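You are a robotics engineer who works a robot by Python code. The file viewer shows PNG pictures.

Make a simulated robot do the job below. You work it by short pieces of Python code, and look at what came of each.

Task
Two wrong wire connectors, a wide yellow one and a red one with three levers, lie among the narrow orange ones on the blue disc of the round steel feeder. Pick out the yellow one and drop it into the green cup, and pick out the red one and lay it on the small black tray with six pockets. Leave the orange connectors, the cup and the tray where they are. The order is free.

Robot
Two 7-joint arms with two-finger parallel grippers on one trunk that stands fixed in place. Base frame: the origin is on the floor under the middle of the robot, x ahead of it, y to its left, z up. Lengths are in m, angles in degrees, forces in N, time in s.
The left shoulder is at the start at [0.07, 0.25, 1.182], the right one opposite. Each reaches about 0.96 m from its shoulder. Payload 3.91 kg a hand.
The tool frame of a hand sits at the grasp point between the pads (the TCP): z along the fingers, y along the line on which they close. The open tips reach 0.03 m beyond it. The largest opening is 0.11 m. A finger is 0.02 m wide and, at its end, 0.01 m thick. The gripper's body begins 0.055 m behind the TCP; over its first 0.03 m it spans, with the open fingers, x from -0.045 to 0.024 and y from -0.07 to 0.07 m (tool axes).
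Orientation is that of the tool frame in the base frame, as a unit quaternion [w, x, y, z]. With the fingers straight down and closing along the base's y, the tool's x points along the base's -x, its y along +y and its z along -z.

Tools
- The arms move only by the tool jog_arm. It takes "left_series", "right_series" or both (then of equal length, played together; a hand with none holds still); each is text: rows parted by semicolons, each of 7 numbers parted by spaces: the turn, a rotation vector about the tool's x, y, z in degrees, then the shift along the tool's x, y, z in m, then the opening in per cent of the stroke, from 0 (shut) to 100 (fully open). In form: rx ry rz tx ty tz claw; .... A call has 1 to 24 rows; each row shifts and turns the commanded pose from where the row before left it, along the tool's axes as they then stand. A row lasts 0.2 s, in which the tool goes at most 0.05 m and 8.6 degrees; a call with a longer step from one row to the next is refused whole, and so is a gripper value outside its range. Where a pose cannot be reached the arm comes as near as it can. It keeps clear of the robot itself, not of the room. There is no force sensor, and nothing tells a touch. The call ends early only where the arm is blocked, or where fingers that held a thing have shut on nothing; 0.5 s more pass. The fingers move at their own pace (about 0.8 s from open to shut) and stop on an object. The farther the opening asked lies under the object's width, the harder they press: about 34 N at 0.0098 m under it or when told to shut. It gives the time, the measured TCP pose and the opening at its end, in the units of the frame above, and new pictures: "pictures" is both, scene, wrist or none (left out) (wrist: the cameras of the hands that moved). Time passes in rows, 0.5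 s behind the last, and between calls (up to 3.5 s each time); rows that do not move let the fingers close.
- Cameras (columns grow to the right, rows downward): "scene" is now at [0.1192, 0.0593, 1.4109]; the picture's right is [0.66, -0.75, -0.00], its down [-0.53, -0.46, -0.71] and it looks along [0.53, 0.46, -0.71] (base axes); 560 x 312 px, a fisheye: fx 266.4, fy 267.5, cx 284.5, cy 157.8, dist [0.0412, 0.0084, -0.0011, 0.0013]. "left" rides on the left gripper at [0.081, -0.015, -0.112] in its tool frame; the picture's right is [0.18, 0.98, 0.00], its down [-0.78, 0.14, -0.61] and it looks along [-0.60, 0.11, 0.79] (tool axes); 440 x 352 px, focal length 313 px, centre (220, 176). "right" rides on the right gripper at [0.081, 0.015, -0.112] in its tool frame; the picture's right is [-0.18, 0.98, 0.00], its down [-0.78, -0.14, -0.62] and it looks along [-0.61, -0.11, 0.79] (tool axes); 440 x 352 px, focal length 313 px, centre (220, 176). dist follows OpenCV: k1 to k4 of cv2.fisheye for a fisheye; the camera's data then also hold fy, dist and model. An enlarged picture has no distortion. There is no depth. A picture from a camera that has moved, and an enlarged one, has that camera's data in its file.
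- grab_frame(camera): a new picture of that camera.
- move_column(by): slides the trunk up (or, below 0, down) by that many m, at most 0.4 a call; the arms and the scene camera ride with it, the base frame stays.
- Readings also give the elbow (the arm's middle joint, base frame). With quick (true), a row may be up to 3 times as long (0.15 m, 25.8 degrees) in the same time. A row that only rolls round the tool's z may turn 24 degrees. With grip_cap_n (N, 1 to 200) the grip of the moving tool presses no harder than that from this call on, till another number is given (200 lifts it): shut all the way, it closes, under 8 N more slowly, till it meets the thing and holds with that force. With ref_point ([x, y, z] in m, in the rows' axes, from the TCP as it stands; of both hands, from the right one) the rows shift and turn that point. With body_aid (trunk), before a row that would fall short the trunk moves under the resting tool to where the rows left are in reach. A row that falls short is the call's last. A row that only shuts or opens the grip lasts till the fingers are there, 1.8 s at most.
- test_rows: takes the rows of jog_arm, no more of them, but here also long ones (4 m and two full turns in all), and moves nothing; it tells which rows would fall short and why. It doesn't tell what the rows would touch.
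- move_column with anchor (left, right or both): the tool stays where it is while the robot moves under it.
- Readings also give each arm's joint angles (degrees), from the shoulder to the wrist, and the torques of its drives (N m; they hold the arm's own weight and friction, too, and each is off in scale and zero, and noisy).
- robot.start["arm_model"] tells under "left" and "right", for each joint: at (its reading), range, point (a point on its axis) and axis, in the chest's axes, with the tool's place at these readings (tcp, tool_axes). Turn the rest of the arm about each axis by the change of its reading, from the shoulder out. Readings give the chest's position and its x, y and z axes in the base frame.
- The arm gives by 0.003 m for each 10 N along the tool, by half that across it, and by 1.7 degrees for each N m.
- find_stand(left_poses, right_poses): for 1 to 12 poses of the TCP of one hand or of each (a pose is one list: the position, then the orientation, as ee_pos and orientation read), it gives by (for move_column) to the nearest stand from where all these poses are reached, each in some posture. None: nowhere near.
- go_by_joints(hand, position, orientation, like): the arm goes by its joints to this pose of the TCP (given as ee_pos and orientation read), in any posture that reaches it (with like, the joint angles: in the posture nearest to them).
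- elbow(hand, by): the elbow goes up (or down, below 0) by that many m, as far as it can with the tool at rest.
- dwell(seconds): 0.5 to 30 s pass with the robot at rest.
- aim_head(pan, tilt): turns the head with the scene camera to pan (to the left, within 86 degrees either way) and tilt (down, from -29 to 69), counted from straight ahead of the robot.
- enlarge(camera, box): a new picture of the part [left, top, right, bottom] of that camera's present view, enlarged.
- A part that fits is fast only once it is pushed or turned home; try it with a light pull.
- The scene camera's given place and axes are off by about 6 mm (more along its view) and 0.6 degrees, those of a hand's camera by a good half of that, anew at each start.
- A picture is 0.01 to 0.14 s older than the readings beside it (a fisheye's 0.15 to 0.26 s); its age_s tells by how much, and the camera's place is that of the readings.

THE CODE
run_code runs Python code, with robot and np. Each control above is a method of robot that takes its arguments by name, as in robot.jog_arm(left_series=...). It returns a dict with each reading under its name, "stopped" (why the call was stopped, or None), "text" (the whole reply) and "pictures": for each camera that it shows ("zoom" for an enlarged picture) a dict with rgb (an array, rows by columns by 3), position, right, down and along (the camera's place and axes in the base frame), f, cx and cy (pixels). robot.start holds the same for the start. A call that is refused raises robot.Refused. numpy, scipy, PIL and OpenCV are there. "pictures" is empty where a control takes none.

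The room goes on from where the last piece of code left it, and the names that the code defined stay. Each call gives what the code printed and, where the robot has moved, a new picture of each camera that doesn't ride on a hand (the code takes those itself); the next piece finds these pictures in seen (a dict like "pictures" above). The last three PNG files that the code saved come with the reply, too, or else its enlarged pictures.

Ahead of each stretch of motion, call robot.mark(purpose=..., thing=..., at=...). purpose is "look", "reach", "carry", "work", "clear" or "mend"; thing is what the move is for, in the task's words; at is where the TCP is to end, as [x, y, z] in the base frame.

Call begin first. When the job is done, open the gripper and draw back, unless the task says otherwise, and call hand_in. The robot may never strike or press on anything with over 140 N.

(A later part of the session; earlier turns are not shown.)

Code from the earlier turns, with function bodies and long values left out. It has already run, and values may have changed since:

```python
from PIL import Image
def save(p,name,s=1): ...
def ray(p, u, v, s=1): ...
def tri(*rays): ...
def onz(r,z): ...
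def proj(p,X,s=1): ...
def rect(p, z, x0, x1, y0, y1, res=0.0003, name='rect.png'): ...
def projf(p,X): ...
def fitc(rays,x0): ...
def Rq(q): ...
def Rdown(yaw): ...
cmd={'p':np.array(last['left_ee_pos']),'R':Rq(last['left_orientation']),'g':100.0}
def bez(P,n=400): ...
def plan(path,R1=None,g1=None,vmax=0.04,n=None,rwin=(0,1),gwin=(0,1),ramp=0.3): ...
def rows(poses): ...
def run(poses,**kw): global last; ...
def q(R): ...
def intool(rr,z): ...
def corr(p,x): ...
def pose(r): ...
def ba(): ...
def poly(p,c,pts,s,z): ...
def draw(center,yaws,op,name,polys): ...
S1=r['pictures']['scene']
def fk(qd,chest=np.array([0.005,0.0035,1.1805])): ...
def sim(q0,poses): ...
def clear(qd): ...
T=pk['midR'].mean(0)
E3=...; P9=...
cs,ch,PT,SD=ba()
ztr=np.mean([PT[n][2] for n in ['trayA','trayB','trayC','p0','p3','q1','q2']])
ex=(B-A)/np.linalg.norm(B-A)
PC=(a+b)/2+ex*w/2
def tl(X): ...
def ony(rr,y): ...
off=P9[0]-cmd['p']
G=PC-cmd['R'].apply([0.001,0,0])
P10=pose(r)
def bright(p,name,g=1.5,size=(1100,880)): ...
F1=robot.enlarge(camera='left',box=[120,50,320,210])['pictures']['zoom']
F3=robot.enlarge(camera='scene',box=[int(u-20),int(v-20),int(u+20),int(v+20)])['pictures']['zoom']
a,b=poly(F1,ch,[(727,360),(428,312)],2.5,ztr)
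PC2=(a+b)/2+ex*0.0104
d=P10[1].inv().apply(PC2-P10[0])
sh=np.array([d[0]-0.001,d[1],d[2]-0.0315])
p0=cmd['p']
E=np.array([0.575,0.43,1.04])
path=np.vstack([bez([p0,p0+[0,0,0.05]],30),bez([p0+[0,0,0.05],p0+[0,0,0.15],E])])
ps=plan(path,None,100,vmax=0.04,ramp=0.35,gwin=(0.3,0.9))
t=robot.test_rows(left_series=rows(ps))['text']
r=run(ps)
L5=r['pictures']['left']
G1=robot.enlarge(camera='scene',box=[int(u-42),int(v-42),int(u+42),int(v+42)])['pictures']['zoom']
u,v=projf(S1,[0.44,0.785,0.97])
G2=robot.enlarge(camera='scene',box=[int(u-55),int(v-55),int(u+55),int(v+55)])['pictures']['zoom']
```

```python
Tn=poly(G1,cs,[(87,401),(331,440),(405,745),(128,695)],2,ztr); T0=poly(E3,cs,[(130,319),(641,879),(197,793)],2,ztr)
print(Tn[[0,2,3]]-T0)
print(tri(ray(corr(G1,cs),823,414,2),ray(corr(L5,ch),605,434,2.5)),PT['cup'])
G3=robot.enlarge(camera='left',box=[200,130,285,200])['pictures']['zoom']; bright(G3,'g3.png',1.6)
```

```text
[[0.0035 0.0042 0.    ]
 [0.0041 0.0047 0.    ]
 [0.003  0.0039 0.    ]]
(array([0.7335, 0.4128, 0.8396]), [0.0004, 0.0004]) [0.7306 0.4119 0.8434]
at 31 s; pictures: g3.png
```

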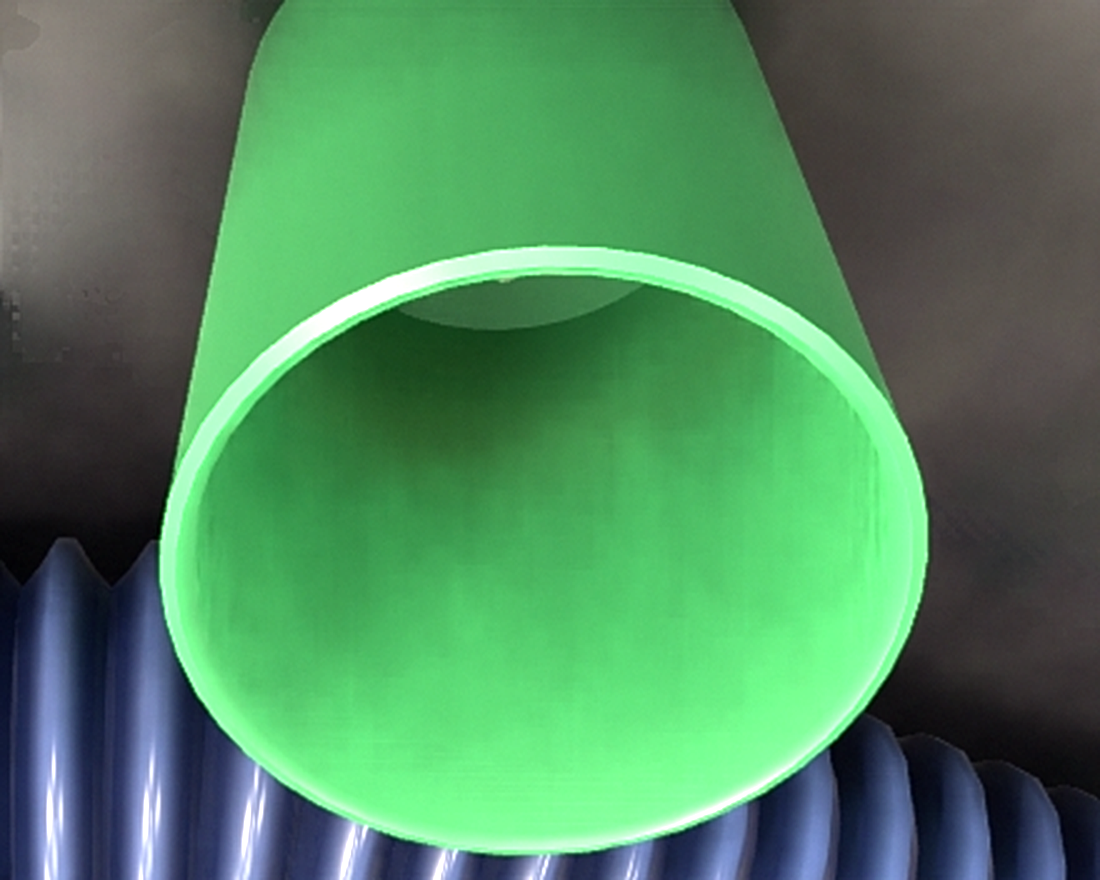

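Request:
hand_in()

```text
Handed in.
```

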